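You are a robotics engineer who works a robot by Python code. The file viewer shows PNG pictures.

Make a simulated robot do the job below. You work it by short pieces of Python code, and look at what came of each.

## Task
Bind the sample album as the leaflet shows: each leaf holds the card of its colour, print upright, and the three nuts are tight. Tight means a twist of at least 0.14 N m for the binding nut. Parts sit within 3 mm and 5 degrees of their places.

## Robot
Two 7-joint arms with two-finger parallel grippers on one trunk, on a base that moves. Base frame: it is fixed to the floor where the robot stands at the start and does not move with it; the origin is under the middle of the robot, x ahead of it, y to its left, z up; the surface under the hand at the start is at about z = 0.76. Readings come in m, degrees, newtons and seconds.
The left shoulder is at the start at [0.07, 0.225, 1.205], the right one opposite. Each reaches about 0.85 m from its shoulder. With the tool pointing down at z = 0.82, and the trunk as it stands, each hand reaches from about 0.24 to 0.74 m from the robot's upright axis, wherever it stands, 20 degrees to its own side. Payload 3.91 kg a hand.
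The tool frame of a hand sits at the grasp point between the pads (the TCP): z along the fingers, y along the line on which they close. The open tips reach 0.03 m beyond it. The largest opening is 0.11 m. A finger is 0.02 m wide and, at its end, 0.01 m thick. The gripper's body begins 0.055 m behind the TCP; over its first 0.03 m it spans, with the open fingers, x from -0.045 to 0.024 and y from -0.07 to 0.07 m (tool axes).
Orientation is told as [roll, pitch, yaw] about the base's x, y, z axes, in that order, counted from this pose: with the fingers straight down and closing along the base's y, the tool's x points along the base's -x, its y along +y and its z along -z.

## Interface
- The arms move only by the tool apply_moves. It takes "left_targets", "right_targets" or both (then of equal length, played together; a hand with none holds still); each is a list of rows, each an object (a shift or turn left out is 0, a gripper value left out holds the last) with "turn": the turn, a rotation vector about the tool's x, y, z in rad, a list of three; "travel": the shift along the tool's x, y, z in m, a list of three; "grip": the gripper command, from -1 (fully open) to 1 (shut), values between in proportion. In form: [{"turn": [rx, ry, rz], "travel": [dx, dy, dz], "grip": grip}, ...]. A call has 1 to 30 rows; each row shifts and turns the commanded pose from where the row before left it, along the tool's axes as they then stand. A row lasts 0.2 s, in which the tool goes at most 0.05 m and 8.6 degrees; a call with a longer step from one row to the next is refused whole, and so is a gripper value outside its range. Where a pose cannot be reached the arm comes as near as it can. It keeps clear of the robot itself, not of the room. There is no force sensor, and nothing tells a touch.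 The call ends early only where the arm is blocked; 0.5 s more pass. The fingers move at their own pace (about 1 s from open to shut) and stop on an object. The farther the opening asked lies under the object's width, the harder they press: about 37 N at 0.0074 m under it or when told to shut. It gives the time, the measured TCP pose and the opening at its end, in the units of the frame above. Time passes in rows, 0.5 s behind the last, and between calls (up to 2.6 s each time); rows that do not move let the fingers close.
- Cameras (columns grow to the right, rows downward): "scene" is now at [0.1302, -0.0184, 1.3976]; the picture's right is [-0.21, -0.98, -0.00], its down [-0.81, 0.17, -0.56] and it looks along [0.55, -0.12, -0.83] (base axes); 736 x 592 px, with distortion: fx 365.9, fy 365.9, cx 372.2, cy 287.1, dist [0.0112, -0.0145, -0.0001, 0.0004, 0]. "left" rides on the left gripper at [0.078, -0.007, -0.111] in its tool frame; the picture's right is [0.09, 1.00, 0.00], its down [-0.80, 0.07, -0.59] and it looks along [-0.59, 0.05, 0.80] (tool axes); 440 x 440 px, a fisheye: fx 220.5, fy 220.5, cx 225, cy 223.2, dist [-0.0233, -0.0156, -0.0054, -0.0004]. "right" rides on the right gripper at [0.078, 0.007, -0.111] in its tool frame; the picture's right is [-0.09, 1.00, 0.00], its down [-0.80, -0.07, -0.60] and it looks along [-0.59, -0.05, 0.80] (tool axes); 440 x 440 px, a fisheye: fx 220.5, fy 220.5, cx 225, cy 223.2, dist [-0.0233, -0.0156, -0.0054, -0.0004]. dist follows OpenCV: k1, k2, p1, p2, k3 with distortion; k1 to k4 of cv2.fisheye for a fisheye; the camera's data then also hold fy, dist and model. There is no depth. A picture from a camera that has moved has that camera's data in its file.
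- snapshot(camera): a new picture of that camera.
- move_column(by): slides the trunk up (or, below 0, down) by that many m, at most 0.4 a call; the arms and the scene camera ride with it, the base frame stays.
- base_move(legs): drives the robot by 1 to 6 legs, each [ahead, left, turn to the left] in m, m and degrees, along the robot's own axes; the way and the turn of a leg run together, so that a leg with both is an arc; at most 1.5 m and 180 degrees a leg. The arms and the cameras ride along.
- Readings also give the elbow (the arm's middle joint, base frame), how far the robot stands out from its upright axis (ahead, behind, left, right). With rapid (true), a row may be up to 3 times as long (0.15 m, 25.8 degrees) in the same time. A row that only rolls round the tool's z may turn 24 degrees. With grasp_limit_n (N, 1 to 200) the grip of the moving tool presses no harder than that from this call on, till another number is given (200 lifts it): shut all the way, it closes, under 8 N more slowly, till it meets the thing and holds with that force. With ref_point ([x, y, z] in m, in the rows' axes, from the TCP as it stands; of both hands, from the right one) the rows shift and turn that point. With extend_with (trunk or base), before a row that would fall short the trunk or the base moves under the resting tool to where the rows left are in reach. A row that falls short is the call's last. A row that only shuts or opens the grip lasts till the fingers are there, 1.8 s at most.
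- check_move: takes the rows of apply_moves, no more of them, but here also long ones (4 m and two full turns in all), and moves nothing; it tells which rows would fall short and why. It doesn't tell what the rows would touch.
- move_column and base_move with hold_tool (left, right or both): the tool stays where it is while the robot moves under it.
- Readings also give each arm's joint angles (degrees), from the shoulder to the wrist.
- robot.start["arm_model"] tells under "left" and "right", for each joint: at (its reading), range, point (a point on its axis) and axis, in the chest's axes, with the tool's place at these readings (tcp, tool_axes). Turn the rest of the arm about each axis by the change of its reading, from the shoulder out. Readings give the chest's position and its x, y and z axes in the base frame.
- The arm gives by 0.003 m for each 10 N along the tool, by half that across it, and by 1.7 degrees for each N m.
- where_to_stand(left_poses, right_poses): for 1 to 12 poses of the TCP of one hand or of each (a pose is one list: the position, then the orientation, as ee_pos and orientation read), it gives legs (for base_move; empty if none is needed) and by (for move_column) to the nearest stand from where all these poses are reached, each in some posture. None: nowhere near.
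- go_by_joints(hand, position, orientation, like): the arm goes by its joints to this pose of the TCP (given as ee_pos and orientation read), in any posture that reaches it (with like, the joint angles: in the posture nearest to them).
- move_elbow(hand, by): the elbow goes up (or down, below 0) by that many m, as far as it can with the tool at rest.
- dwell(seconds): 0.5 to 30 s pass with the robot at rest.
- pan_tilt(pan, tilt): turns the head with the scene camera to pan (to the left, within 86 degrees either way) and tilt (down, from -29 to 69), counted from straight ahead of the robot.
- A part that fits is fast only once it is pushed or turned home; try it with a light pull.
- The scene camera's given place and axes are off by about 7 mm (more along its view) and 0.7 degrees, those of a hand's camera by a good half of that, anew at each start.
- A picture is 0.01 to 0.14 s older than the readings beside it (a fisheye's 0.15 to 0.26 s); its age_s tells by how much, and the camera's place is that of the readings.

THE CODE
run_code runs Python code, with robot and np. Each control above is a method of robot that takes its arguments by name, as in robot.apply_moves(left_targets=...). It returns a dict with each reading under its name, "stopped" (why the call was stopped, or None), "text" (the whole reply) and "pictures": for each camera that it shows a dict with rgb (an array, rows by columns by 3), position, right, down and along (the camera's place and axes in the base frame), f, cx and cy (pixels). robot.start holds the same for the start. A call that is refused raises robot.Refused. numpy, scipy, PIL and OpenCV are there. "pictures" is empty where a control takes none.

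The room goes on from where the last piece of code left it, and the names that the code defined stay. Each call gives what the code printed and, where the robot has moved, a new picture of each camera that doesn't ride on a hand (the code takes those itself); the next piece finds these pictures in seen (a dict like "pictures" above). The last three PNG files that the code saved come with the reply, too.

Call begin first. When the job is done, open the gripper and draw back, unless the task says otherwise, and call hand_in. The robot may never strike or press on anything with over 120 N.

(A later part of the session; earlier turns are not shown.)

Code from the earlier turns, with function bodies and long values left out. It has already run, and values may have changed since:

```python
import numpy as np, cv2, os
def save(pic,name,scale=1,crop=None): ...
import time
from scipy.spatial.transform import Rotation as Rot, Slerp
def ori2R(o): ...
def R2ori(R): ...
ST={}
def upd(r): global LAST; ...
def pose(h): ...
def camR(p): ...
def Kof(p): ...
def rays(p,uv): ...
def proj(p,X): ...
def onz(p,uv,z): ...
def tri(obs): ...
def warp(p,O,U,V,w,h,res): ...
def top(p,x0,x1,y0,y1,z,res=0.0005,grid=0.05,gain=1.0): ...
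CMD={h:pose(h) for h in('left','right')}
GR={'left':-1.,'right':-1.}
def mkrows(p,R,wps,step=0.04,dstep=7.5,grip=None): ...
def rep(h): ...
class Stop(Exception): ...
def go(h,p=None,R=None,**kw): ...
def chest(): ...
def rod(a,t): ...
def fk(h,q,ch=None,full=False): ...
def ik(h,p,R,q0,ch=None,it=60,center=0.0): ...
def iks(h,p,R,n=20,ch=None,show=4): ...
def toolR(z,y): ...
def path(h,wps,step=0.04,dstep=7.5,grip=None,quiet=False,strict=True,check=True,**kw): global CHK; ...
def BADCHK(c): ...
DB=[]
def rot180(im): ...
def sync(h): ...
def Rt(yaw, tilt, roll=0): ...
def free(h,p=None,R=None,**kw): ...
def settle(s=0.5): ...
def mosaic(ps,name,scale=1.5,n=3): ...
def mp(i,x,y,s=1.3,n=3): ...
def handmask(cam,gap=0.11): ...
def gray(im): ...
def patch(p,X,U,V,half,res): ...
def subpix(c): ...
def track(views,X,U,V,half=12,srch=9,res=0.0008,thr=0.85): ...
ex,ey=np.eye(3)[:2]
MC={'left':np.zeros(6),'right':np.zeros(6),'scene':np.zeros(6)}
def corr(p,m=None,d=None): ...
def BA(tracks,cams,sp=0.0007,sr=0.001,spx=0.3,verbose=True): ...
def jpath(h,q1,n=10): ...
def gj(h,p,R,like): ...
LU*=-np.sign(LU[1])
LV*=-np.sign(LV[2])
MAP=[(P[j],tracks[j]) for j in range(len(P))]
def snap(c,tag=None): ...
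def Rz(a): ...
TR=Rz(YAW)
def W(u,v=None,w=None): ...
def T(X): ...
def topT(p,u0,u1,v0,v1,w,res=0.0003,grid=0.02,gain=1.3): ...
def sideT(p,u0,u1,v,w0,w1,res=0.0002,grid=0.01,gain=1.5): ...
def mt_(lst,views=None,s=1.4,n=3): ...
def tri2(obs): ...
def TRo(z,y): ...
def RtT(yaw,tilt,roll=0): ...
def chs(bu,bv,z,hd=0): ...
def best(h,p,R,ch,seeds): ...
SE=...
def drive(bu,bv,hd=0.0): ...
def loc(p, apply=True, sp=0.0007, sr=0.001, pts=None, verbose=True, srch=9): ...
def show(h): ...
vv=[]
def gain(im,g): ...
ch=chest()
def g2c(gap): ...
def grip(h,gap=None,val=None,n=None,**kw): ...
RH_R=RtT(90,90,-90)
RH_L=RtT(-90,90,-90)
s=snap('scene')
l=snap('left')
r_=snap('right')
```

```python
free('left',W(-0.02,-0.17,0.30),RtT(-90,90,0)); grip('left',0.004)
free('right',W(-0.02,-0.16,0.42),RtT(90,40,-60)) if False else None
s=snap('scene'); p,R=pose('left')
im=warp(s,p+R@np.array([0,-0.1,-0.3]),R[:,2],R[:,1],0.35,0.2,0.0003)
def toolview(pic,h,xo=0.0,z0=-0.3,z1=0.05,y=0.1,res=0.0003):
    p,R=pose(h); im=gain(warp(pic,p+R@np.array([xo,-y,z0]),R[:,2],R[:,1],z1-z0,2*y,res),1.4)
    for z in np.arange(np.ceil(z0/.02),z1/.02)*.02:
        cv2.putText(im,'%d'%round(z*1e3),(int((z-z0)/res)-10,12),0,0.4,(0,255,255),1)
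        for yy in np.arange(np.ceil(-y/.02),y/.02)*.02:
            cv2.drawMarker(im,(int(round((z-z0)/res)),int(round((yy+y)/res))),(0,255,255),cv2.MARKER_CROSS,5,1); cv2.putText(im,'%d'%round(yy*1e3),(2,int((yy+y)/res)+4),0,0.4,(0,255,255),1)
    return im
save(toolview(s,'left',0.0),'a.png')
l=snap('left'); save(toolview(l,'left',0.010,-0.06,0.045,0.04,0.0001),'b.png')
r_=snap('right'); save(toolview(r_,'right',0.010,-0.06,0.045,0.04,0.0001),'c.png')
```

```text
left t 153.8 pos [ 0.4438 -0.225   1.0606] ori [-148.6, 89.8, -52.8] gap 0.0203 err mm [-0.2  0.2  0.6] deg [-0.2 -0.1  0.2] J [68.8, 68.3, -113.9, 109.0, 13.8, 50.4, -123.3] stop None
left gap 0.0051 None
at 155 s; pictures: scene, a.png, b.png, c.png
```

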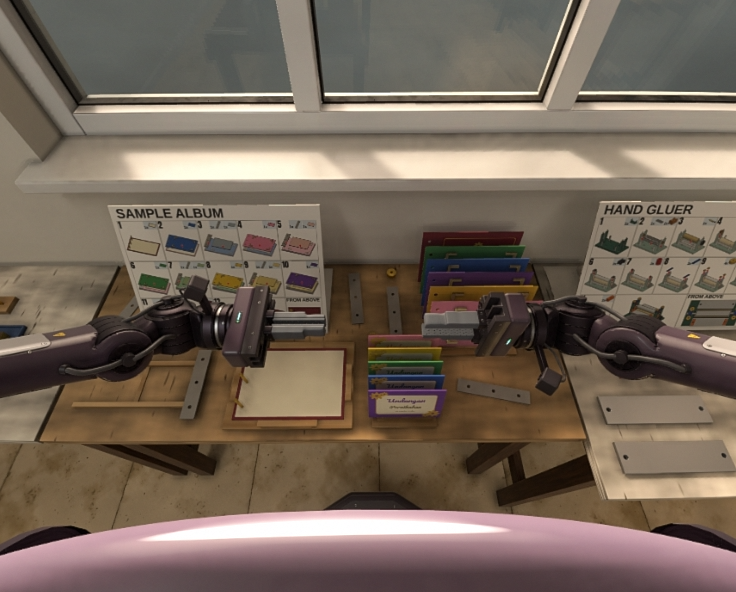

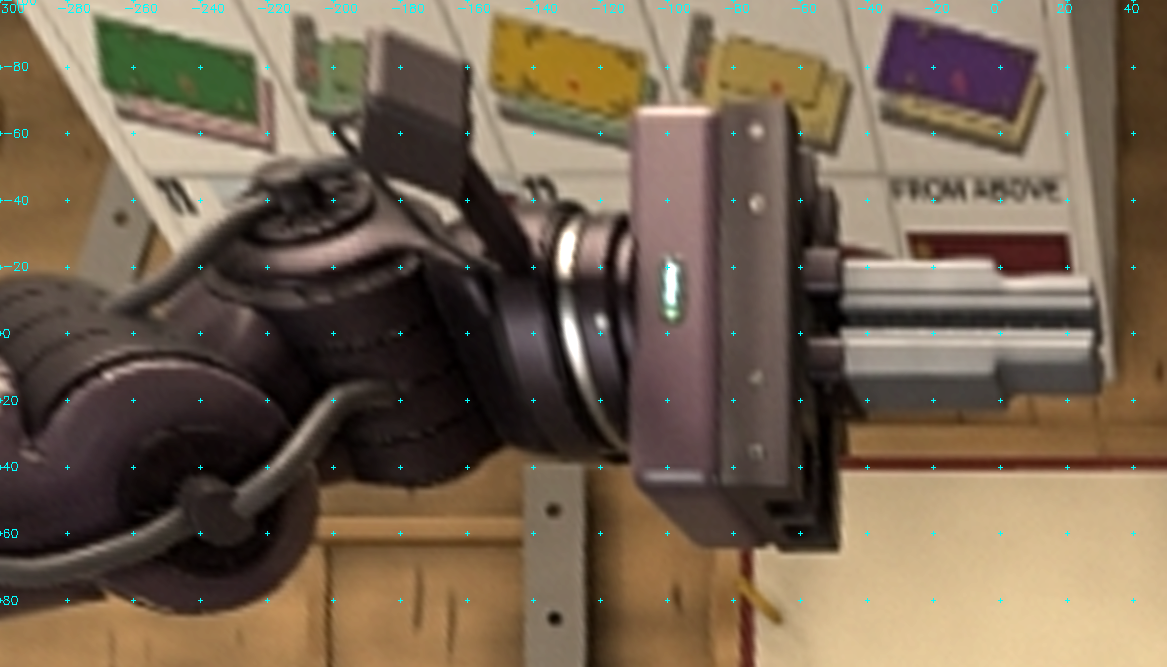

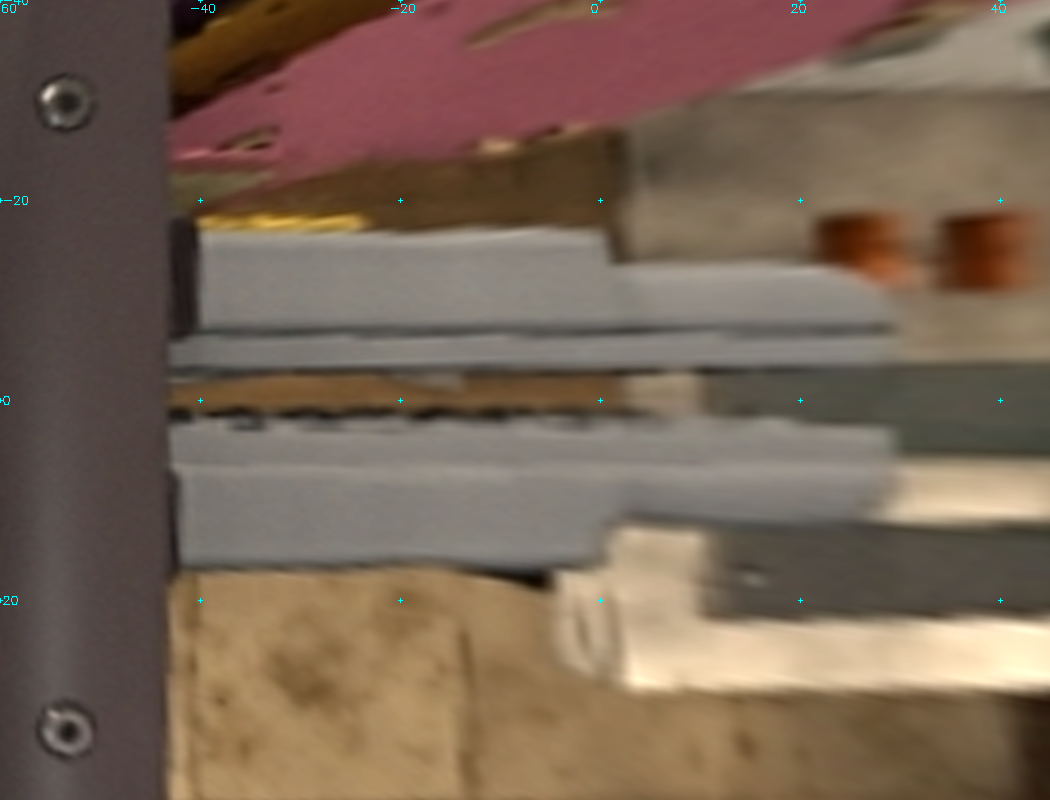

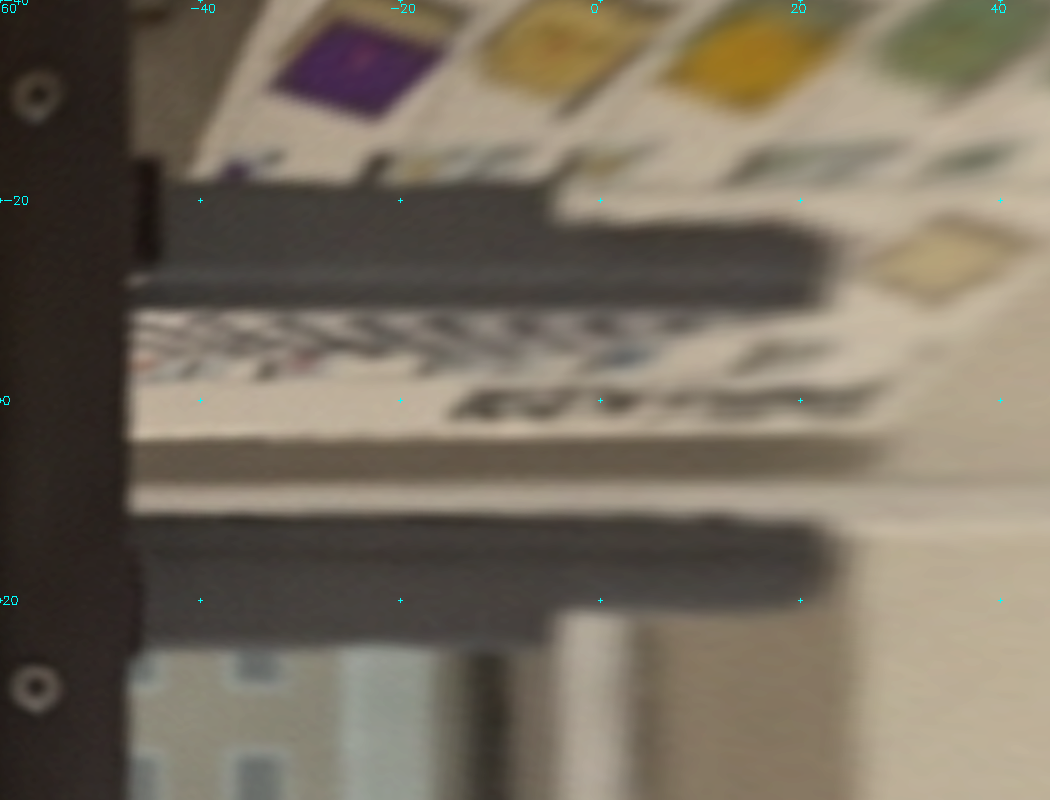

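```python
def boxd(P,lo,hi):
    d=np.maximum(np.array(lo)-P,P-np.array(hi)); return np.linalg.norm(np.maximum(d,0),axis=1)+np.minimum(d.max(1),0)
ENV={'table':([-0.114,-0.66,-0.1],[0.33,1.2,0]),'table2':([-0.26,-1.6,-0.1],[0.33,-0.66,0.01]),'wall':([0.342,-2,-1],[1,2,0.29]),'sill':([0.295,-2,0.285],[1,2,0.317]),'window':([0.44,-2,0.3],[1,2,2]),
     'cards':([-0.075,-0.405,0],[0.07,-0.256,0.109]),'leaves':([0.075,-0.61,0],[0.297,-0.384,0.158]),'posts':([-0.055,-0.003,0],[0.055,0.003,0.061]),'album':([-0.093,-0.222,0],[0.093,0.035,0.014])}
def envd(P,skip=()):
    out={k:boxd(P,*b) for k,b in ENV.items() if k not in skip}
    for nm,v0,v1 in(('leaflet',-0.17,0.26),('leaflet2',-1.15,-0.70)):
        d1=-((P[:,0]-0.118)*0.87-P[:,2]*0.493); d2=np.maximum(v0-P[:,1],P[:,1]-v1); d3=P[:,2]-0.275
        d=np.c_[d1,d2,d3]; out[nm]=np.linalg.norm(np.maximum(d,0),axis=1)+np.minimum(d.max(1),0)
    return out
GB=np.array([(x,y,z,0.0) for x in(-0.045,-0.01,0.025) for y in np.linspace(-0.062,0.062,7) for z in(-0.055,-0.085)]+[(x,y,-0.112,0.0) for x in(-0.025,0.025) for y in np.linspace(-0.06,0.06,7)]+[(0,0,-0.13,0.04),(0,0,-0.16,0.04),(0.084,0,-0.118,0.024)])
def handpts(p,R,gap=None):
    G=GB
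    if gap is not None: G=np.r_[G,[(x,s*(gap/2+t),z,0) for s in(-1,1) for x in(-.01,.01) for t,z in((0,.03),(.01,.028),(.014,0),(.014,-.03))]]
    return T(p+G[:,:3]@R.T),G[:,3]
def armpts(h,q,ch=None):
    pts=T(fk(h,q,ch,True)[2]); s=np.linspace(0,1,6)[:,None]
    return np.r_[pts[1]+s*(pts[3]-pts[1]),pts[3]+s*(pts[4]-pts[3]),[pts[5]]],np.r_[[.07]*6,[.065,.05,.05,.05,.05,.055],.058]
def clear(P,r,skip=()):
    d=envd(P,skip); k=min(d,key=lambda k:(d[k]-r).min()); return (d[k]-r).min(),k
def simpath(h,wps,skip=(),verbose=True):
    p,R=CMD[h]; rows,_,_=mkrows(p,R,wps,0.02,6); q=np.array(ST[h+'_joint angles']); ch=chest(); off=pose(h)[0]-fk(h,q,ch)[0]
    wh=(9,''); wa=(9,''); mm=99
    for i,r in enumerate(rows):
        p=p+R@r['travel']; R=R@Rot.from_rotvec(r['turn']).as_matrix()
        q,e,mg=ik(h,p-off,R,q,ch); mm=min(mm,mg if e<1e-3 else -1)
        wh=min(wh,clear(*handpts(p,R),skip)); wa=min(wa,clear(*armpts(h,q,ch)))
    if verbose: print('  sim',h,'hand %.0f mm %s'%(wh[0]*1e3,wh[1]),'arm %.0f mm %s'%(wa[0]*1e3,wa[1]),'margin %.0f'%mm)
    return wh[0],wa[0],mm
def mv(h,wps,skip=(),resync=False,minc=0.004,**kw):
    if resync: sync(h)
    a,b,m=simpath(h,wps,skip,verbose=False)
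    if min(a,b)<minc: simpath(h,wps,skip); raise Stop('clearance')
    path(h,wps,quiet=True,**kw); p,R=pose(h); cp,cR=CMD[h]
    ca=clear(*armpts(h,np.array(ST[h+'_joint angles'])))
    print(h,'T',np.round(T(p)*1e3,1),'err',np.round((p-cp)@TR*1e3,1),np.round(np.degrees(Rot.from_matrix(R@cR.T).as_rotvec()@TR),1),'gap',ST[h+'_finger_gap'],'J',np.round(ST[h+'_joint angles']).astype(int),'clr h%.0f a%.0f'%(a*1e3,ca[0]*1e3))
def m1(h,p,R=None,**kw): mv(h,[(W(*p) if p is not None else None,R)],**kw)
sync('left'); sync('right')
m1('left',(-0.06,0.12,0.30),RtT(-50,40,0))
grip('right',0.11)
m1('right',(-0.02,-0.30,0.28),RtT(30,40,0))
c2=[]
for p,R in [((0.06,-0.15,0.17),RtT(20,65)),((0.07,-0.12,0.14),RtT(35,45)),((0.03,-0.08,0.11),RtT(10,40,40)),((0.05,-0.08,0.12),RtT(30,50,-50)),((0.05,-0.08,0.12),RtT(30,45,-100)),((0.03,-0.05,0.12),RtT(30,40,-150)),((0.0,-0.08,0.10),RtT(80,20)),((0.04,-0.10,0.10),RtT(10,25))]:
    try:
        m1('right',p,R,minc=0.02); settle(); c2.append(snap('right','cal'))
    except Stop as e: print('skip')
mosaic(c2,'a.png',1.0,4)
```

```text
left T [-58.8 122.8 300.2] err [1.2 2.8 0.2] [ 0.2 -0.1  0. ] gap 0.0051 J [  79  116  -95  122  -45   23 -129] clr h199 a389
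right gap 0.1103 None
CHECK: right hand would fall short: row 17, 18 (row 17: the arm would meet the robot's body; short by 0.004 m and 7.0 degrees; another posture of the arm reaches the last pose; with extend_with the robot looks for a place from which the rows are in reach)
Traceback (most recent call last):
  File "code29", line 42, in <module>
    m1('right',(-0.02,-0.30,0.28),RtT(30,40,0))
    ~~^^^^^^^^^^^^^^^^^^^^^^^^^^^^^^^^^^^^^^^^^
  File "code29", line 38, in m1
    def m1(h,p,R=None,**kw): mv(h,[(W(*p) if p is not None else None,R)],**kw)
                             ~~^^^^^^^^^^^^^^^^^^^^^^^^^^^^^^^^^^^^^^^^^^^^^^^
  File "code29", line 35, in mv
    path(h,wps,quiet=True,**kw); p,R=pose(h); cp,cR=CMD[h]
    ~~~~^^^^^^^^^^^^^^^^^^^^^^^
  File "code5", line 9, in path
    print('CHECK:',c['text']); raise Stop('check')
                               ^^^^^^^^^^^^^^^^^^^
Stop: check
at 159 s; pictures: scene
```

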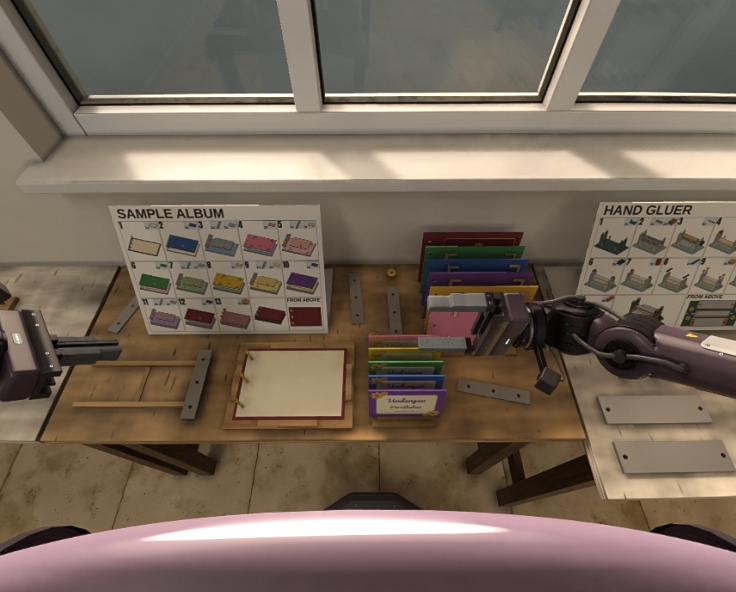

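```python
def bodyd(h,q,ch=None):
    # rough distance of forearm/hand to the trunk box
    cp,cR=ch if ch is not None else chest(); P,RR,pts,_=fk(h,q,(cp,cR),True); s=np.linspace(0,1,5)[:,None]
    X=(np.r_[pts[3]+s*(pts[4]-pts[3]),pts[5]+s*(P-pts[5])]-cp)@cR
    return min(boxd(X,[-0.12,-0.14,-0.25],[0.16,0.14,0.12]).min(),boxd(X,[-0.08,-0.06,-1.2],[0.08,0.06,0]).min())-0.05
def jclear(h,q0,q1,skip=(),held=None):
    ch=chest(); wh=(9,'');wa=(9,'');wb=9; o='left' if h=='right' else 'right'; wo=9
    Po,ro=armpts(o,np.array(ST[o+'_joint angles']),ch); P2,r2=handpts(*pose(o),ST[o+'_finger_gap']); Po=np.r_[Po,P2]; ro=np.r_[ro,r2]
    for s in np.linspace(0,1,16):
        q=q0+(q1-q0)*s; p,R=fk(h,q,ch); Ph,rh=handpts(p,R,ST[h+'_finger_gap'])
        if held is not None: Ph=np.r_[Ph,T(p+held@R.T)]; rh=np.r_[rh,np.zeros(len(held))]
        wh=min(wh,clear(Ph,rh,skip)); Pa,ra=armpts(h,q,ch); wa=min(wa,clear(Pa,ra)); wb=min(wb,bodyd(h,q,ch))
        Pm=np.r_[Ph,Pa]; rm=np.r_[rh,ra]; wo=min(wo,(np.linalg.norm(Pm[:,None]-Po[None],axis=2)-rm[:,None]-ro[None]).min())
    return wh,wa,wb,wo
def jm(h,p,R,like=None,minc=0.03,held=None,skip=(),dry=False):
    p=W(*p); q0=np.array(ST[h+'_joint angles']); c=[]
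    for s in ([like] if like is not None else [q0]+[np.r_[s[:6],q0[6]] for s in SE[:1]+SE[3:5]+SE[6:]]+SE):
        q,e,mg=ik(h,p,R,s,center=0.3 if like is None else 0.05,it=40)
        if e<1e-3 and mg>3: c.append((np.abs(q-q0).sum()/12-min(mg,20)*1.5,q))
    c.sort(key=lambda a:a[0])
    for _,q in c:
        wh,wa,wb,wo=jclear(h,q0,q,skip,held)
        info='to %s hand %.0f %s arm %.0f %s body %.0f other %.0f'%(np.round(q).astype(int),wh[0]*1e3,wh[1],wa[0]*1e3,wa[1],wb*1e3,wo*1e3)
        if min(wh[0],wa[0],wo)>minc and wb>0.0:
            if dry: print(info); return q
            try: r=upd(robot.go_by_joints(hand=h,position=list(map(float,p)),orientation=list(map(float,R2ori(R))),like=list(map(float,q))))
            except robot.Refused as e: print('refused',info,e); continue
            CMD[h]=(p,R); pp,RR=pose(h)
            print(h,'J-move',info,'| err',np.round((pp-p)@TR*1e3,1),np.round(np.degrees(Rot.from_matrix(RR@R.T).as_rotvec()@TR),1),'J',np.round(ST[h+'_joint angles']).astype(int))
            if r['stopped']: print(r['text']); sync(h); raise Stop()
            return q
        print('  rejected',info)
    raise Stop('no joint path')
jm('right',(0.04,-0.22,0.22),RtT(40,40,0))
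c2=[]
for p,R in [((0.06,-0.15,0.17),RtT(20,65)),((0.07,-0.12,0.14),RtT(35,45)),((0.03,-0.08,0.11),RtT(10,40,40)),((0.05,-0.08,0.12),RtT(30,50,-50)),((0.05,-0.08,0.12),RtT(30,45,-100)),((0.03,-0.05,0.12),RtT(30,40,-150)),((0.0,-0.08,0.10),RtT(80,20)),((0.04,-0.10,0.10),RtT(10,25))]:
    try:
        m1('right',p,R,minc=0.02); settle(); c2.append(snap('right','cal'))
    except Stop as e: print('skip')
mosaic(c2,'a.png',1.0,4)
```

```text
right J-move to [ 71  31 -98 112 -37 -42 -73] hand 32 cards arm 116 leaves body 144 other 268 | err [-0.3 -0.   0.4] [-0.1  0.   0.3] J [ 71  31 -98 113 -38 -43 -72]
right T [  61.9 -151.1  170.7] err [ 1.9 -1.1  0.7] [-0.1  0.1 -0.1] gap 0.1103 J [  71    4 -131   93   25  -70  -82] clr h50 a96
right T [  70.4 -120.2  138.7] err [ 0.4 -0.2 -1.3] [-0.1 -0.1 -0. ] gap 0.1103 J [  61   10 -103   87  -17  -47  -84] clr h51 a120
right T [ 29.6 -78.9 108.2] err [-0.4  1.1 -1.8] [ 0.1  0.3 -0.1] gap 0.1103 J [ 40  -4 -91  74   0 -71 -56] clr h60 a129
right T [ 49.4 -79.4 118.5] err [-0.6  0.6 -1.5] [-0.1 -0.1  0. ] gap 0.1103 J [  74  -10 -127   79  -18  -50  -98] clr h69 a111
right T [ 49.9 -79.  119.8] err [-0.1  1.  -0.2] [-0.  -0.2  0. ] gap 0.1103 J [  76  -11 -126   78  -26  -44 -142] clr h84 a125
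CHECK: right hand would fall short: row 7 (row 7: the arm would meet the robot's body; short by 0.005 m and 7.0 degrees; another posture of the arm reaches the last pose; with extend_with the robot looks for a place from which the rows are in reach)
skip
right T [  0.3 -81.2  99.6] err [ 0.3 -1.2 -0.4] [ 0.  -0.  -0.2] gap 0.1103 J [  59   -5  -93   66  -55  -22 -111] clr h89 a147
right T [ 38.4 -98.6 101.5] err [-1.6  1.4  1.5] [ 0.  -0.1  0.1] gap 0.1103 J [ 46  -8 -80  64 -49 -62 -62] clr h80 a161
at 183 s; pictures: scene, a.png
```

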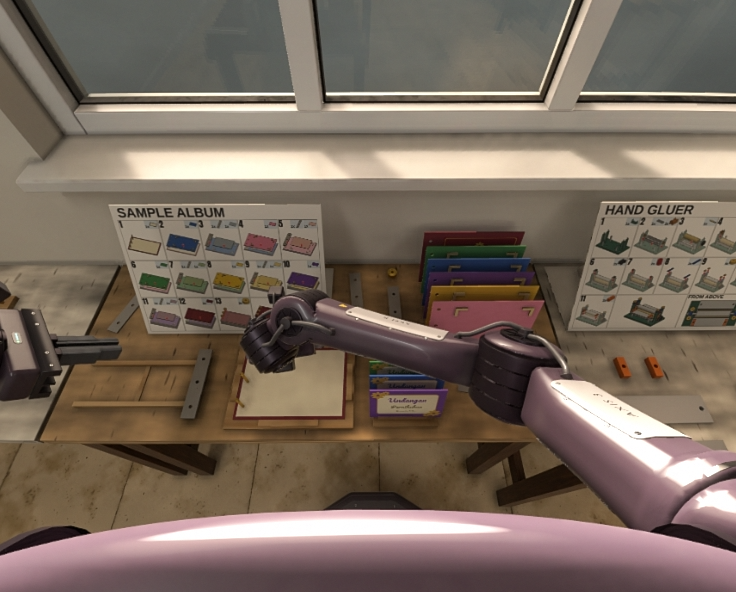

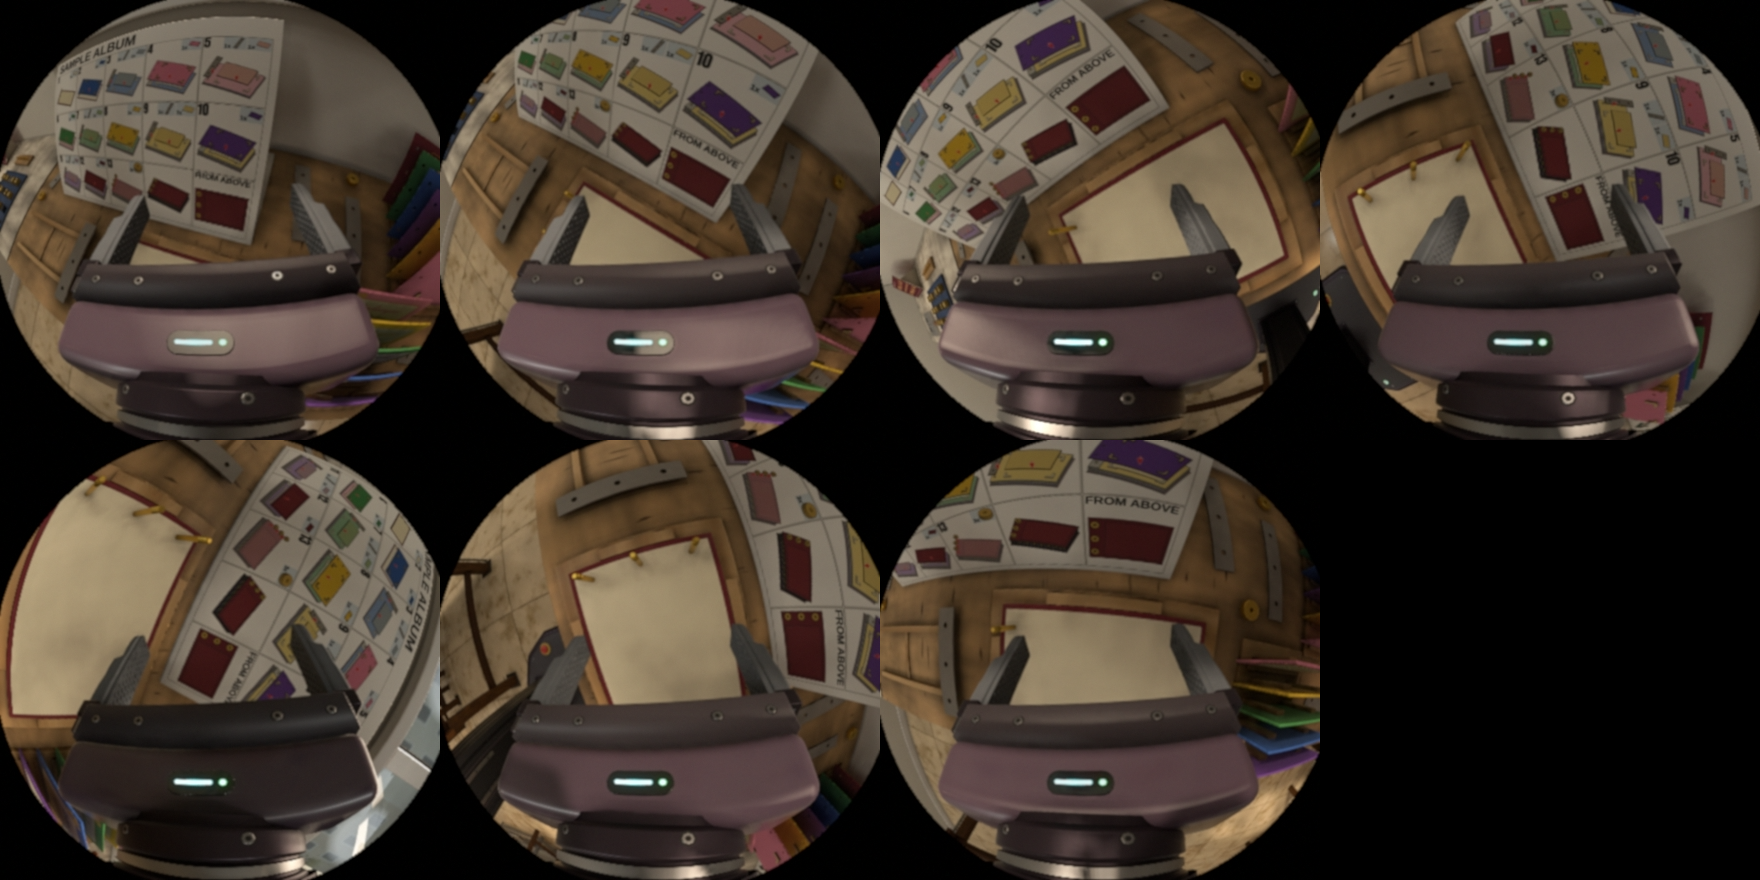

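```python
from scipy.sparse import lil_matrix
seeds2=[(X,)+((LU,LV) if X[2]>0.778 else (ex,ey)) for X,_ in MAP]
views=[p for p in DB if not(p['cam']!='scene' and p['st'].get(p['cam']+'_finger_gap',0.11)<0.1)]
tracks=[(s[0],track(views,*s,thr=0.85,srch=12)) for s in seeds2]; tracks=[t for t in tracks if len(t[1])>=4]
print(len(tracks),sum(len(t[1]) for t in tracks))
t0=time.time(); ms,P,D=BA(tracks,['left','right','scene'],sp=0.0006,sr=0.0012); print(time.time()-t0)
print(T(P[-10:])*1e3)
```

```text
54 670
left mount mm [1.174  0.1054 3.6098] +- [0.3111 0.3493 0.3701] deg [-0.3899 -0.2012 -0.0457] +- [0.0718 0.0531 0.0517]
right mount mm [ 4.709  -2.4123 -3.6389] +- [0.2598 0.28   0.3472] deg [ 0.039   0.5719 -0.4092] +- [0.0535 0.0428 0.0487]
scene mount mm [ 2.5983 -5.2111 -8.8013] +- [0.8437 1.1274 0.6807] deg [ 0.0051 -0.0218  0.2851] +- [0.082  0.0654 0.0517]
3 left 24 med px 0.17 [ 0.5 -1.2  0.6] [ 0.06 -0.01 -0.02] read-cam [ 1.7 -0.5 -0.2]
2 left 20 med px 0.08 [ 0.7  1.2 -0.8] [-0.02  0.03  0.09] read-cam [ 0.8 -0.7  0. ]
23 scene 53 med px 0.09 [ 0.  0. -0.] [ 0.02 -0.   -0.  ] 
25 scene 53 med px 0.09 [-0.   0.1  0. ] [ 0.01 -0.01  0.01] 
38 scene 18 med px 0.05 [ 0.1 -0.1 -0. ] [-0.03 -0.01 -0.  ] 
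42 scene 19 med px 0.05 [ 0.1 -0.1 -0.1] [-0.02 -0.01 -0.01] 
45 scene 19 med px 0.05 [ 0.1 -0.1  0. ] [-0.03 -0.01 -0.  ] 
48 right 24 med px 0.11 [-1.1  0.3  0.2] [0.05 0.02 0.03] read-cam [-0.5 -0.2 -0.4]
52 right 25 med px 0.10 [-0.5  0.4 -0.3] [0.   0.04 0.04] read-cam [-0.9  0.7 -0.7]
54 right 14 med px 0.10 [-0.3  0.3 -1. ] [-0.02  0.01  0.  ] read-cam [-1.3 -0.  -0.5]
14 right 17 med px 0.12 [-0.  -1.3  0.8] [-0.05 -0.02 -0.01] read-cam [-0.9 -1.8  0. ]
15 right 21 med px 0.11 [-0.3 -0.2  0.6] [-0.02 -0.02  0.01] read-cam [-1.1  0.1  0.2]
17 right 12 med px 0.13 [ 0.8  0.8 -0.8] [ 0.01 -0.03  0.03] read-cam [ 0.6  1.2 -1.2]
24 scene 47 med px 0.08 [-0.   0.1  0.1] [ 0.01 -0.01  0.01] 
26 right 8 med px 0.06 [ 0.1 -0.5 -0.1] [-0.04 -0.01 -0.02] read-cam [-1.3  0.2 -0.7]
35 scene 18 med px 0.09 [0.2 0.2 0. ] [ 0.05 -0.03 -0.  ] 
39 left 23 med px 0.12 [1.  0.3 0.1] [-0.01 -0.07  0.02] read-cam [0.4 0.1 0. ]
49 right 15 med px 0.06 [-0.   0.4  0. ] [ 0.02 -0.02 -0.01] read-cam [ 0.1 -0.1 -0.8]
50 right 17 med px 0.10 [-0.2 -0.2 -0.3] [ 0.01  0.03 -0.  ] read-cam [-0.9  0.5 -1. ]
53 right 10 med px 0.11 [-0.1  0.3 -0.7] [0.   0.01 0.  ] read-cam [ 0.1  0.6 -0.6]
32 right 4 med px 0.16 [-0.7  0.3 -0.5] [-0.01  0.05  0.05] read-cam [-1.2 -0.6 -0.5]
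33 right 5 med px 0.09 [ 0.2 -0.2  0. ] [-0.   -0.   -0.02] read-cam [-0.9 -0.3 -0.3]
37 right 3 med px 0.25 [-0.1  0.7  0.4] [ 0.06 -0.02  0.05] read-cam [-0.7  0.5 -0.5]
9 left 5 med px 0.14 [ 0.5 -0.2  0. ] [ 0.   -0.02 -0.05] read-cam [ 1.2 -0.  -0.7]
0 left 14 med px 0.11 [0.7 0.  0.3] [-0.   -0.07  0.02] read-cam [ 1.  -1.5  0. ]
5 left 10 med px 0.11 [ 1.2 -0.5  0.4] [-0.02 -0.05 -0.02] read-cam [ 1.7 -0.6 -0.9]
10 left 13 med px 0.09 [ 0.4 -0.7  0.7] [-0.04 -0.04 -0.04] read-cam [-0.1  0.7 -1.1]
11 left 10 med px 0.10 [-0.5 -0.3 -0.1] [-0.02  0.01  0.02] read-cam [-1.7 -0.3 -0.4]
18 right 13 med px 0.08 [-0.4  0.2  0.3] [0.01 0.01 0.03] read-cam [-1.6 -0.9 -0.5]
19 right 8 med px 0.11 [-0.7  0.2  0.1] [0.   0.03 0.02] read-cam [-2.   0.7  0.2]
20 right 16 med px 0.12 [-0.5 -0.6  0.8] [ 0.    0.01 -0.05] read-cam [-1.6 -1.1  0.9]
21 right 17 med px 0.12 [-0.2  0.6  0.7] [ 0.06  0.03 -0.06] read-cam [-0.4  1.4 -0.2]
51 right 20 med px 0.09 [ 0.   1.3 -0.5] [0.04 0.01 0.04] read-cam [-0.3  0.9 -0.6]
6 left 6 med px 0.13 [1.  0.3 0.3] [ 0.02 -0.06  0.01] read-cam [ 0.1  0.  -0.6]
7 left 13 med px 0.09 [ 0.1 -0.2  0.5] [-0.04 -0.02  0.03] read-cam [ 0.2 -1.7  1. ]
16 right 7 med px 0.10 [-1.  -0.3  0.2] [-0.02  0.05  0.01] read-cam [-1.  -0.2 -1.5]
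22 right 6 med px 0.20 [-0.4  0.4 -0.7] [ 0.02  0.05 -0.02] read-cam [-1.5  0.4 -1.9]
8 left 9 med px 0.15 [-0.3 -0.4 -0.5] [-0.02  0.02  0.01] read-cam [-0.6 -1.3 -1.6]
31 right 5 med px 0.05 [ 0.1 -0.3  0.2] [-0.01 -0.01 -0.01] read-cam [-0.4 -0.1 -0. ]
27 right 2 med px 0.11 [-0.2 -0.2 -0.4] [-0.03  0.02  0.  ] read-cam [-0.7 -0.2 -0.3]
13 left 7 med px 0.08 [-0.3  0.6 -0.2] [ 0.04  0.03 -0.01] read-cam [ 0.1  1.4 -1.3]
12 left 6 med px 0.13 [-0.4  0.2 -0.1] [0.01 0.03 0.  ] read-cam [-0.2 -0.8 -0.4]
29 right 1 med px 0.16 [-0.3  0.  -0.3] [-0.01  0.02  0.01] read-cam [-0.9 -0.4 -0.4]
4 left 5 med px 0.20 [-0.3 -0.5 -0.3] [-0.02  0.01  0.02] read-cam [-0.8 -1.2  0.2]
1 left 7 med px 0.22 [ 0.4 -0.5  0.6] [-0.05 -0.04  0.01] read-cam [ 0.3 -0.4  1.5]
36 left 1 med px 2.00 [ 0.6 -0.4 -0. ] [-0.04 -0.07 -0.  ] read-cam [ 0.2 -0.8  0.3]
40.35274910926819
[[ 246.6826 -125.4785  224.9955]
 [ 165.0927 -139.7025   82.7231]
 [  51.3955  106.1318   15.7967]
 [  -1.2745  105.9564   15.6527]
 [ -53.1908  106.2849   15.4348]
 [  72.6241   10.7741   13.0235]
 [  77.6104 -207.6097   12.8318]
 [ 100.9664   99.4996   -0.2894]
 [   8.8189   55.5397   -0.1193]
 [  85.0634  350.275    13.4375]]
at 183 s; pictures: none, as the robot has not moved
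```

```python
MC.update(ms)
for p in DB: corr(p,None,D.get(p['idx']))
MAP=[(P[j],tracks[j]) for j in range(len(P))]
for h in('left','right'):
    mt=np.array([ori2R(p['st'][h+'_orientation']).T@(p['pos0']-np.array(p['st'][h+'_ee_pos'])) for p in DB if p['cam']==h]); print(h,len(mt),mt.mean(0),mt.std(0))
MNT={'left':np.array([0.0784,-0.0071,-0.1113]),'right':np.array([0.0784,0.0071,-0.1113])}
def camtool(p):
    h=p['cam']; return p['tR'].T@(p['position']-p['tp']), p['tR'].T@camR(p)
# mean given rotation of each camera in the tool frame
RM={h:Rot.from_matrix(np.array([ori2R(p['st'][h+'_orientation']).T@p['R0'] for p in DB if p['cam']==h])).mean().as_matrix() for h in('left','right')}
def intool(p):
    h=p['cam']; q=dict(p); m=MC[h]; q['position']=MNT[h]+RM[h]@m[:3]; q['right'],q['down'],q['along']=(RM[h]@Rot.from_rotvec(m[3:]).as_matrix()).T; return q
def gridv(im,a0,a1,b0,b1,res,g,sa=1,sb=1):
    for a in np.arange(np.ceil(min(a0,a1)/g),max(a0,a1)/g)*g:
        c=int(round(abs(a-a0)/res)); cv2.putText(im,'%d'%round(a*1e3),(c-10,12),0,0.4,(0,255,255),1)
        for b in np.arange(np.ceil(min(b0,b1)/g),max(b0,b1)/g)*g:
            r=int(round(abs(b-b0)/res)); cv2.drawMarker(im,(c,r),(0,255,255),cv2.MARKER_CROSS,5,1); cv2.putText(im,'%d'%round(b*1e3),(2,r+4),0,0.4,(0,255,255),1)
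    return im
def tyz(p,xo=0.01,z0=-0.06,z1=0.045,y=0.04,res=0.0002,g=0.01,gn=1.4):
    return gridv(gain(warp(intool(p),[xo,-y,z0],[0,0,1],[0,1,0],z1-z0,2*y,res),gn),z0,z1,-y,y,res,g)
save(np.hstack([tyz(DB[46]),tyz(DB[47])]),'a.png'); print(DB[46]['cam'],DB[47]['cam'])
m1('right',(0.02,-0.2,0.22),RtT(30,25))
grip('right',0.022)
jm('right',(0.15,-0.496,0.26),RtT(0,5,90))
```

```text
left 20 [ 0.0785 -0.0071 -0.1119] [0.0008 0.0009 0.0009]
right 28 [ 0.0789  0.007  -0.1114] [0.0014 0.0009 0.001 ]
left right
right T [  19.  -201.   220.6] err [-1.  -1.   0.6] [ 0.1 -0.3 -0.2] gap 0.1103 J [ 54  13 -71 101 -84 -52 -49] clr h75 a224
right gap 0.0216 None
  rejected to [  98   39 -111   83  -71    5   45] hand 19 leaves arm 150 sill body 131 other 242
  rejected to [  98   39 -111   83  -71    5   45] hand 19 leaves arm 150 sill body 131 other 242
  rejected to [  98   39 -111   83  -71    5   44] hand 19 leaves arm 150 sill body 131 other 242
  rejected to [  98   39 -110   83  -71    4   44] hand 19 leaves arm 150 sill body 131 other 242
  rejected to [  98   39 -110   83  -71    4   44] hand 19 leaves arm 150 sill body 131 other 242
  rejected to [  98   39 -110   83  -71    4   44] hand 19 leaves arm 150 sill body 131 other 242
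  rejected to [  97   39 -110   83  -72    4   44] hand 19 leaves arm 150 sill body 131 other 242
  rejected to [  97   39 -110   83  -72    4   44] hand 19 leaves arm 150 sill body 131 other 242
  rejected to [  97   39 -110   83  -72    4   44] hand 19 leaves arm 150 sill body 131 other 242
  rejected to [  97   39 -110   83  -72    4   44] hand 19 leaves arm 150 sill body 131 other 242
Traceback (most recent call last):
  File "code32", line 25, in <module>
    jm('right',(0.15,-0.496,0.26),RtT(0,5,90))
    ~~^^^^^^^^^^^^^^^^^^^^^^^^^^^^^^^^^^^^^^^^
  File "code30", line 34, in jm
    raise Stop('no joint path')
Stop: no joint path
at 187 s; pictures: scene, a.png
```

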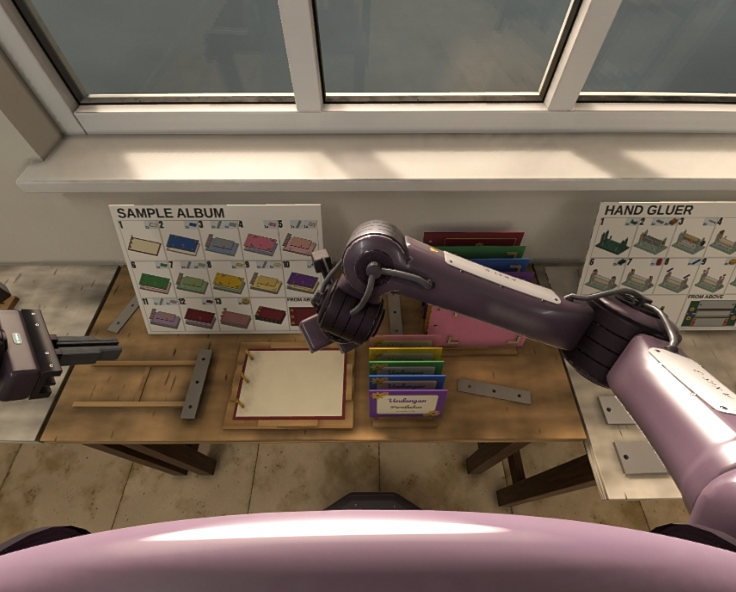

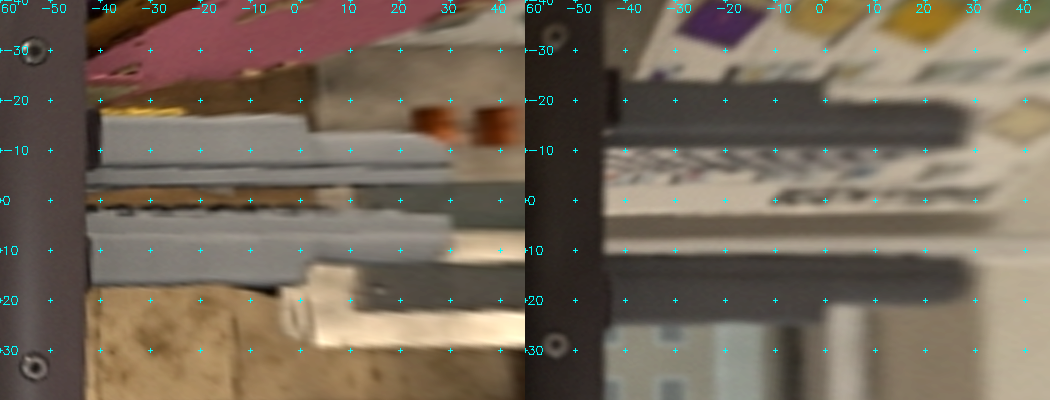

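```python
def snap(c,tag=None):
    r=upd(robot.snapshot(camera=c)); p=r['pictures'][c]
    p['cam']=c; p['tag']=tag; p['idx']=len(DB); p['st']=dict(ST); d=np.zeros(6)
    if c!='scene':
        rp,rR=pose(c); corr(p,np.zeros(6)); Rc=p['R0']@RM[c].T; pc=p['pos0']-Rc@MNT[c]
        Rm=Rot.from_matrix(np.array([Rc,rR])).mean().as_matrix(); pm=(pc+rp)/2
        p['tp'],p['tR']=pm,Rm; p['cmd']=CMD[c]
        d[:3]=pm+Rm@MNT[c]-p['pos0']; d[3:]=Rot.from_matrix(Rm@Rc.T).as_rotvec()
    corr(p,None,d); DB.append(p); return p
m1('right',(0.04,-0.30,0.29),RtT(10,10,40))
jm('right',(0.17,-0.496,0.25),RtT(0,0,90))
m1('right',(0.219,-0.496,0.205),RtT(0,3,90)); settle()
r_=snap('right'); print(np.round((r_['tp']-CMD['right'][0])@TR*1e3,1))
save(gain(r_['rgb'],1.3),'a.png',2)
save(topT(r_,0.09,0.33,-0.64,-0.38,0.154,res=0.0003,grid=0.01),'b.png')
```

```text
right T [  39.  -297.7  290.7] err [-1.   2.3  0.7] [ 0.  -0.2  0.2] gap 0.0216 J [ 92  23 -94 106 -83 -10  22] clr h148 a277
right J-move to [  97   31 -114   70  -72   13   40] hand 62 leaves arm 117 sill body 172 other 310 | err [-0.4  0.1  1. ] [ 0.1 -0.1 -0.1] J [  99   32 -117   73  -71   14   42]
right T [ 220.5 -496.9  205.7] err [ 1.5 -0.9  0.7] [-0.1  0.1 -0.1] gap 0.0216 J [  92   22 -119   54  -64   16   36] clr h19 a62
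[ 2.  -0.9  0.9]
at 193 s; pictures: scene, a.png, b.png
```

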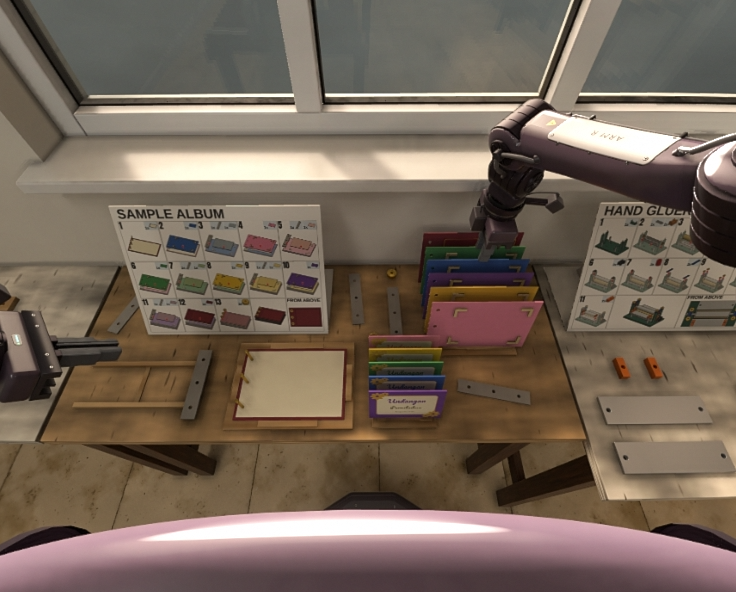

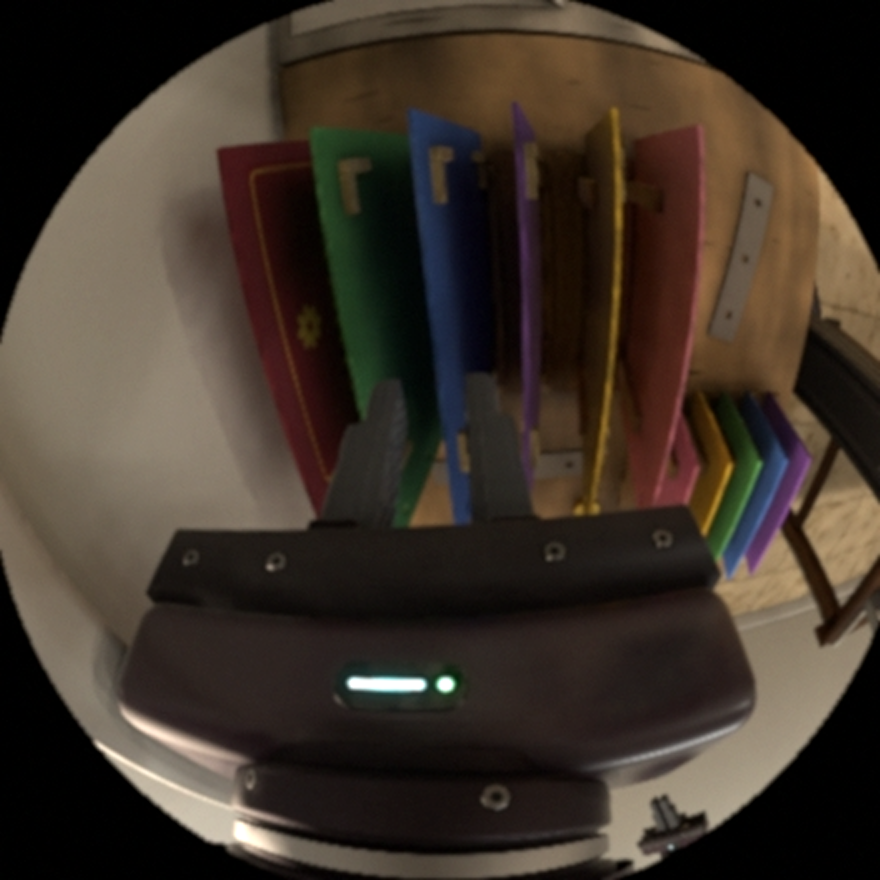

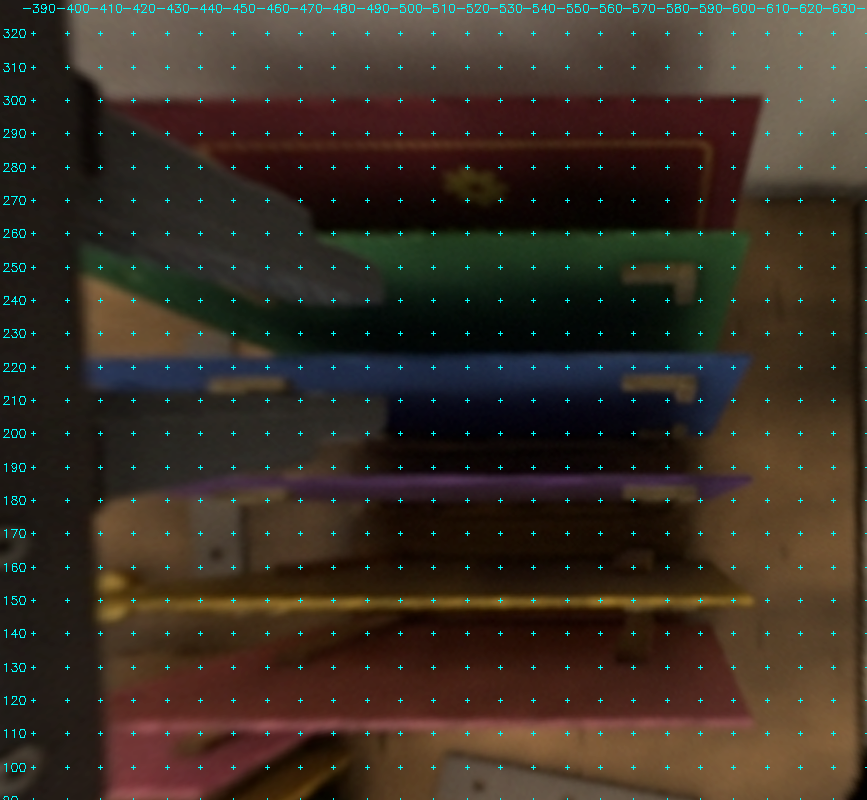

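```python
m1('right',(0.2185,-0.496,0.166),RtT(0,1,90),step=0.015,skip=('leaves',))
grip('right',0.009,n=3)
m1('right',(0.208,-0.496,0.167),RtT(0,-4.5,90),step=0.004,dstep=2,skip=('leaves',))
r0=snap('right')
grip('right',val=1,n=4)
r_=snap('right'); mosaic([r0,r_],'a.png',1.8,2)
save(tyz(r_,0.01),'b.png',2)
```

```text
right T [ 219.  -495.6  165.7] err [ 0.5  0.4 -0.3] [-0.1 -0.1 -0.1] gap 0.0216 J [  87   18 -121   46  -63   18   34] clr h19 a35
right gap 0.0096 None
right T [ 207.5 -496.2  167. ] err [-0.5 -0.2  0. ] [-0.3 -0.   0. ] gap 0.0096 J [  88   14 -127   42  -66   28   34] clr h21 a30
right gap 0.001 None
at 198 s; pictures: scene, a.png, b.png
```

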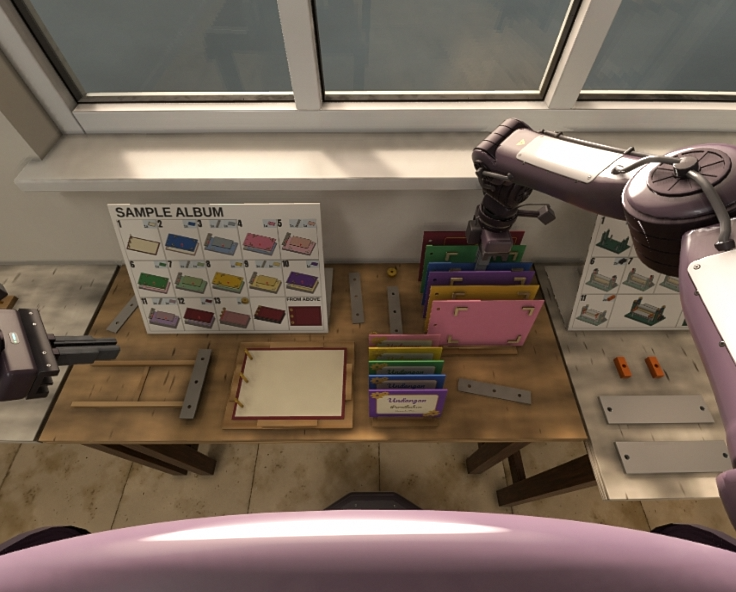

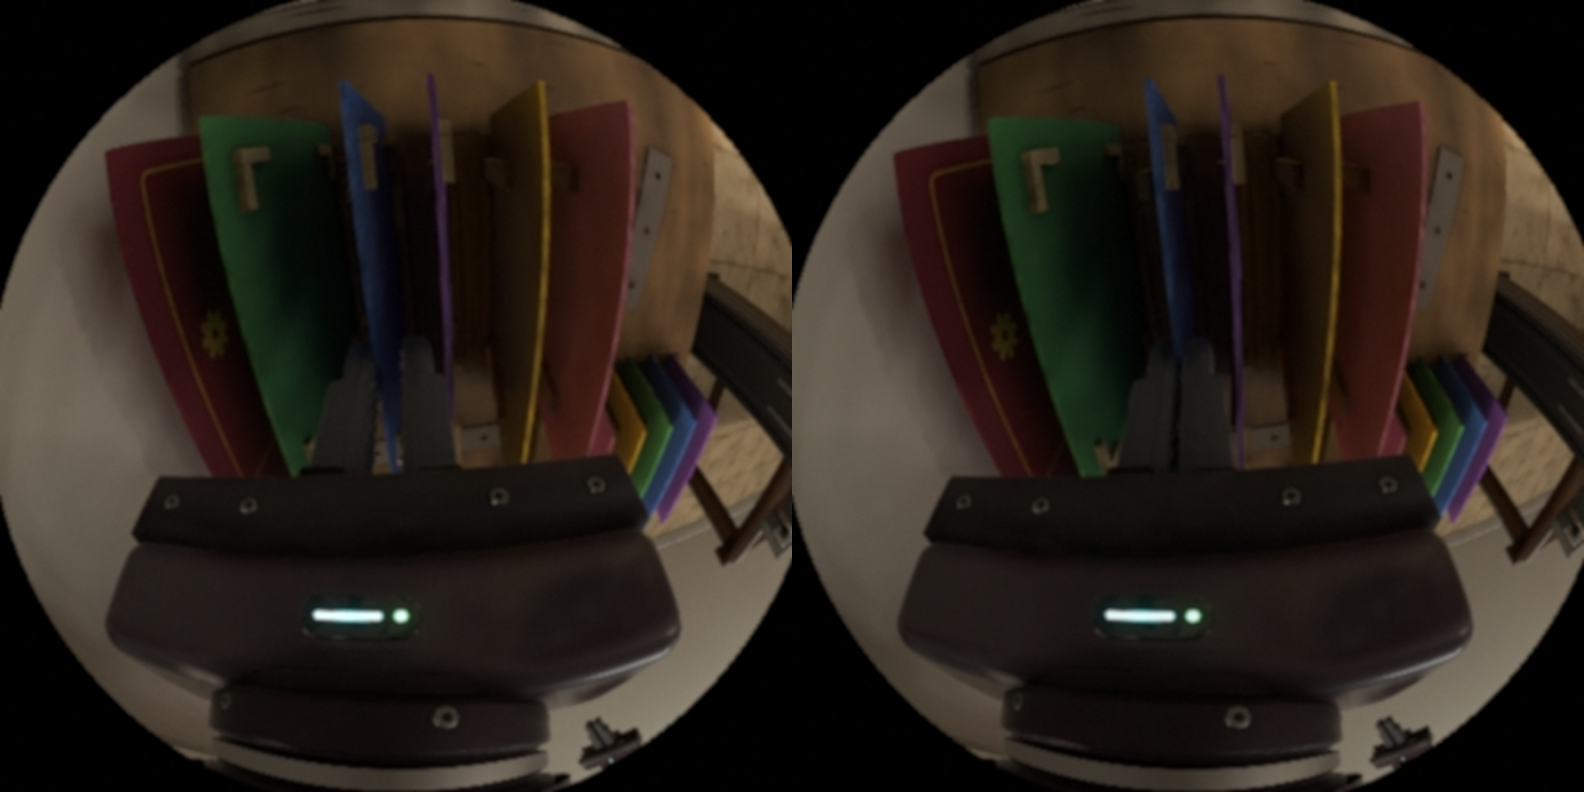

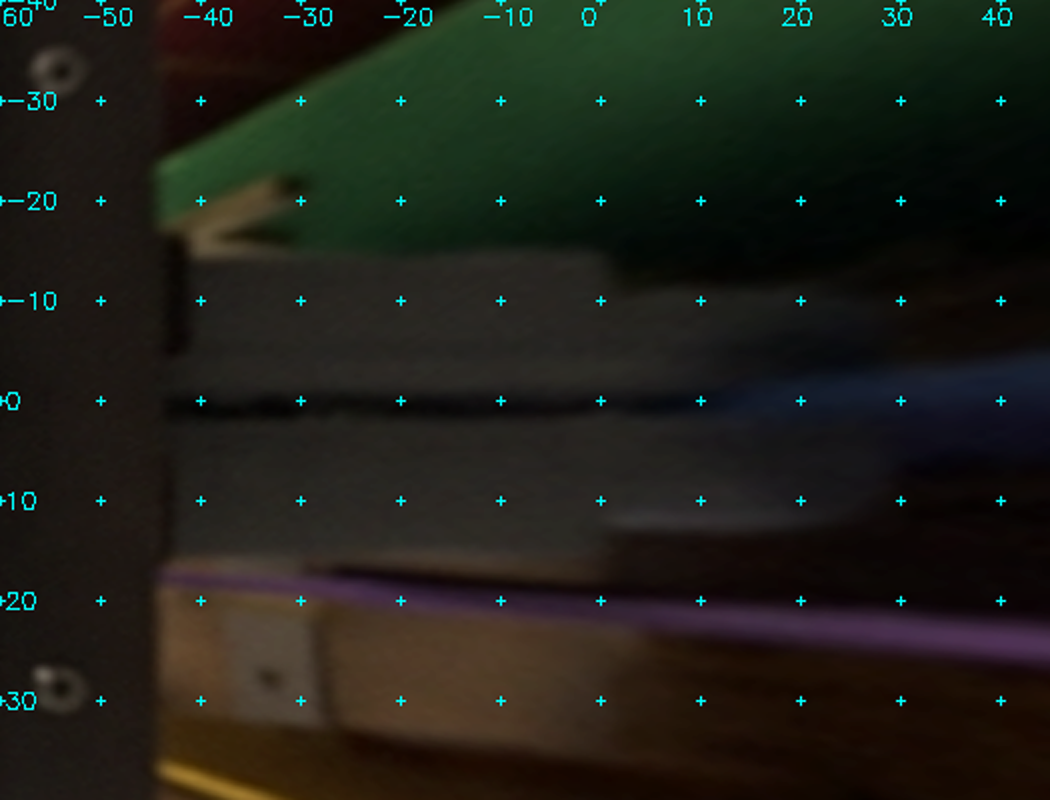

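```python
m1('right',(0.208,-0.496,0.187),RtT(0,-3.7,90),step=0.005,skip=('leaves',))
r0=snap('right')
mv('right',[(W(0.208,-0.496,0.267),RtT(0,0,90)),(W(0.208,-0.496,0.345),RtT(0,0,90))],step=0.012,skip=('leaves',))
r_=snap('right'); mosaic([r0,r_],'a.png',1.8,2)
s=snap('scene'); save(s,'b.png',3,(380,140,600,380))
```

```text
right T [ 207.8 -495.5  187.1] err [-0.2  0.5  0.1] [-0.1 -0.   0.1] gap 0.001 J [  91   17 -125   46  -67   26   34] clr h20 a43
right T [ 209.  -495.8  344. ] err [ 1.   0.2 -1. ] [-0.1  0.1  0.1] gap 0.001 J [ 110   23 -124   61  -76   28   36] clr h21 a179
at 203 s; pictures: scene, a.png, b.png
```

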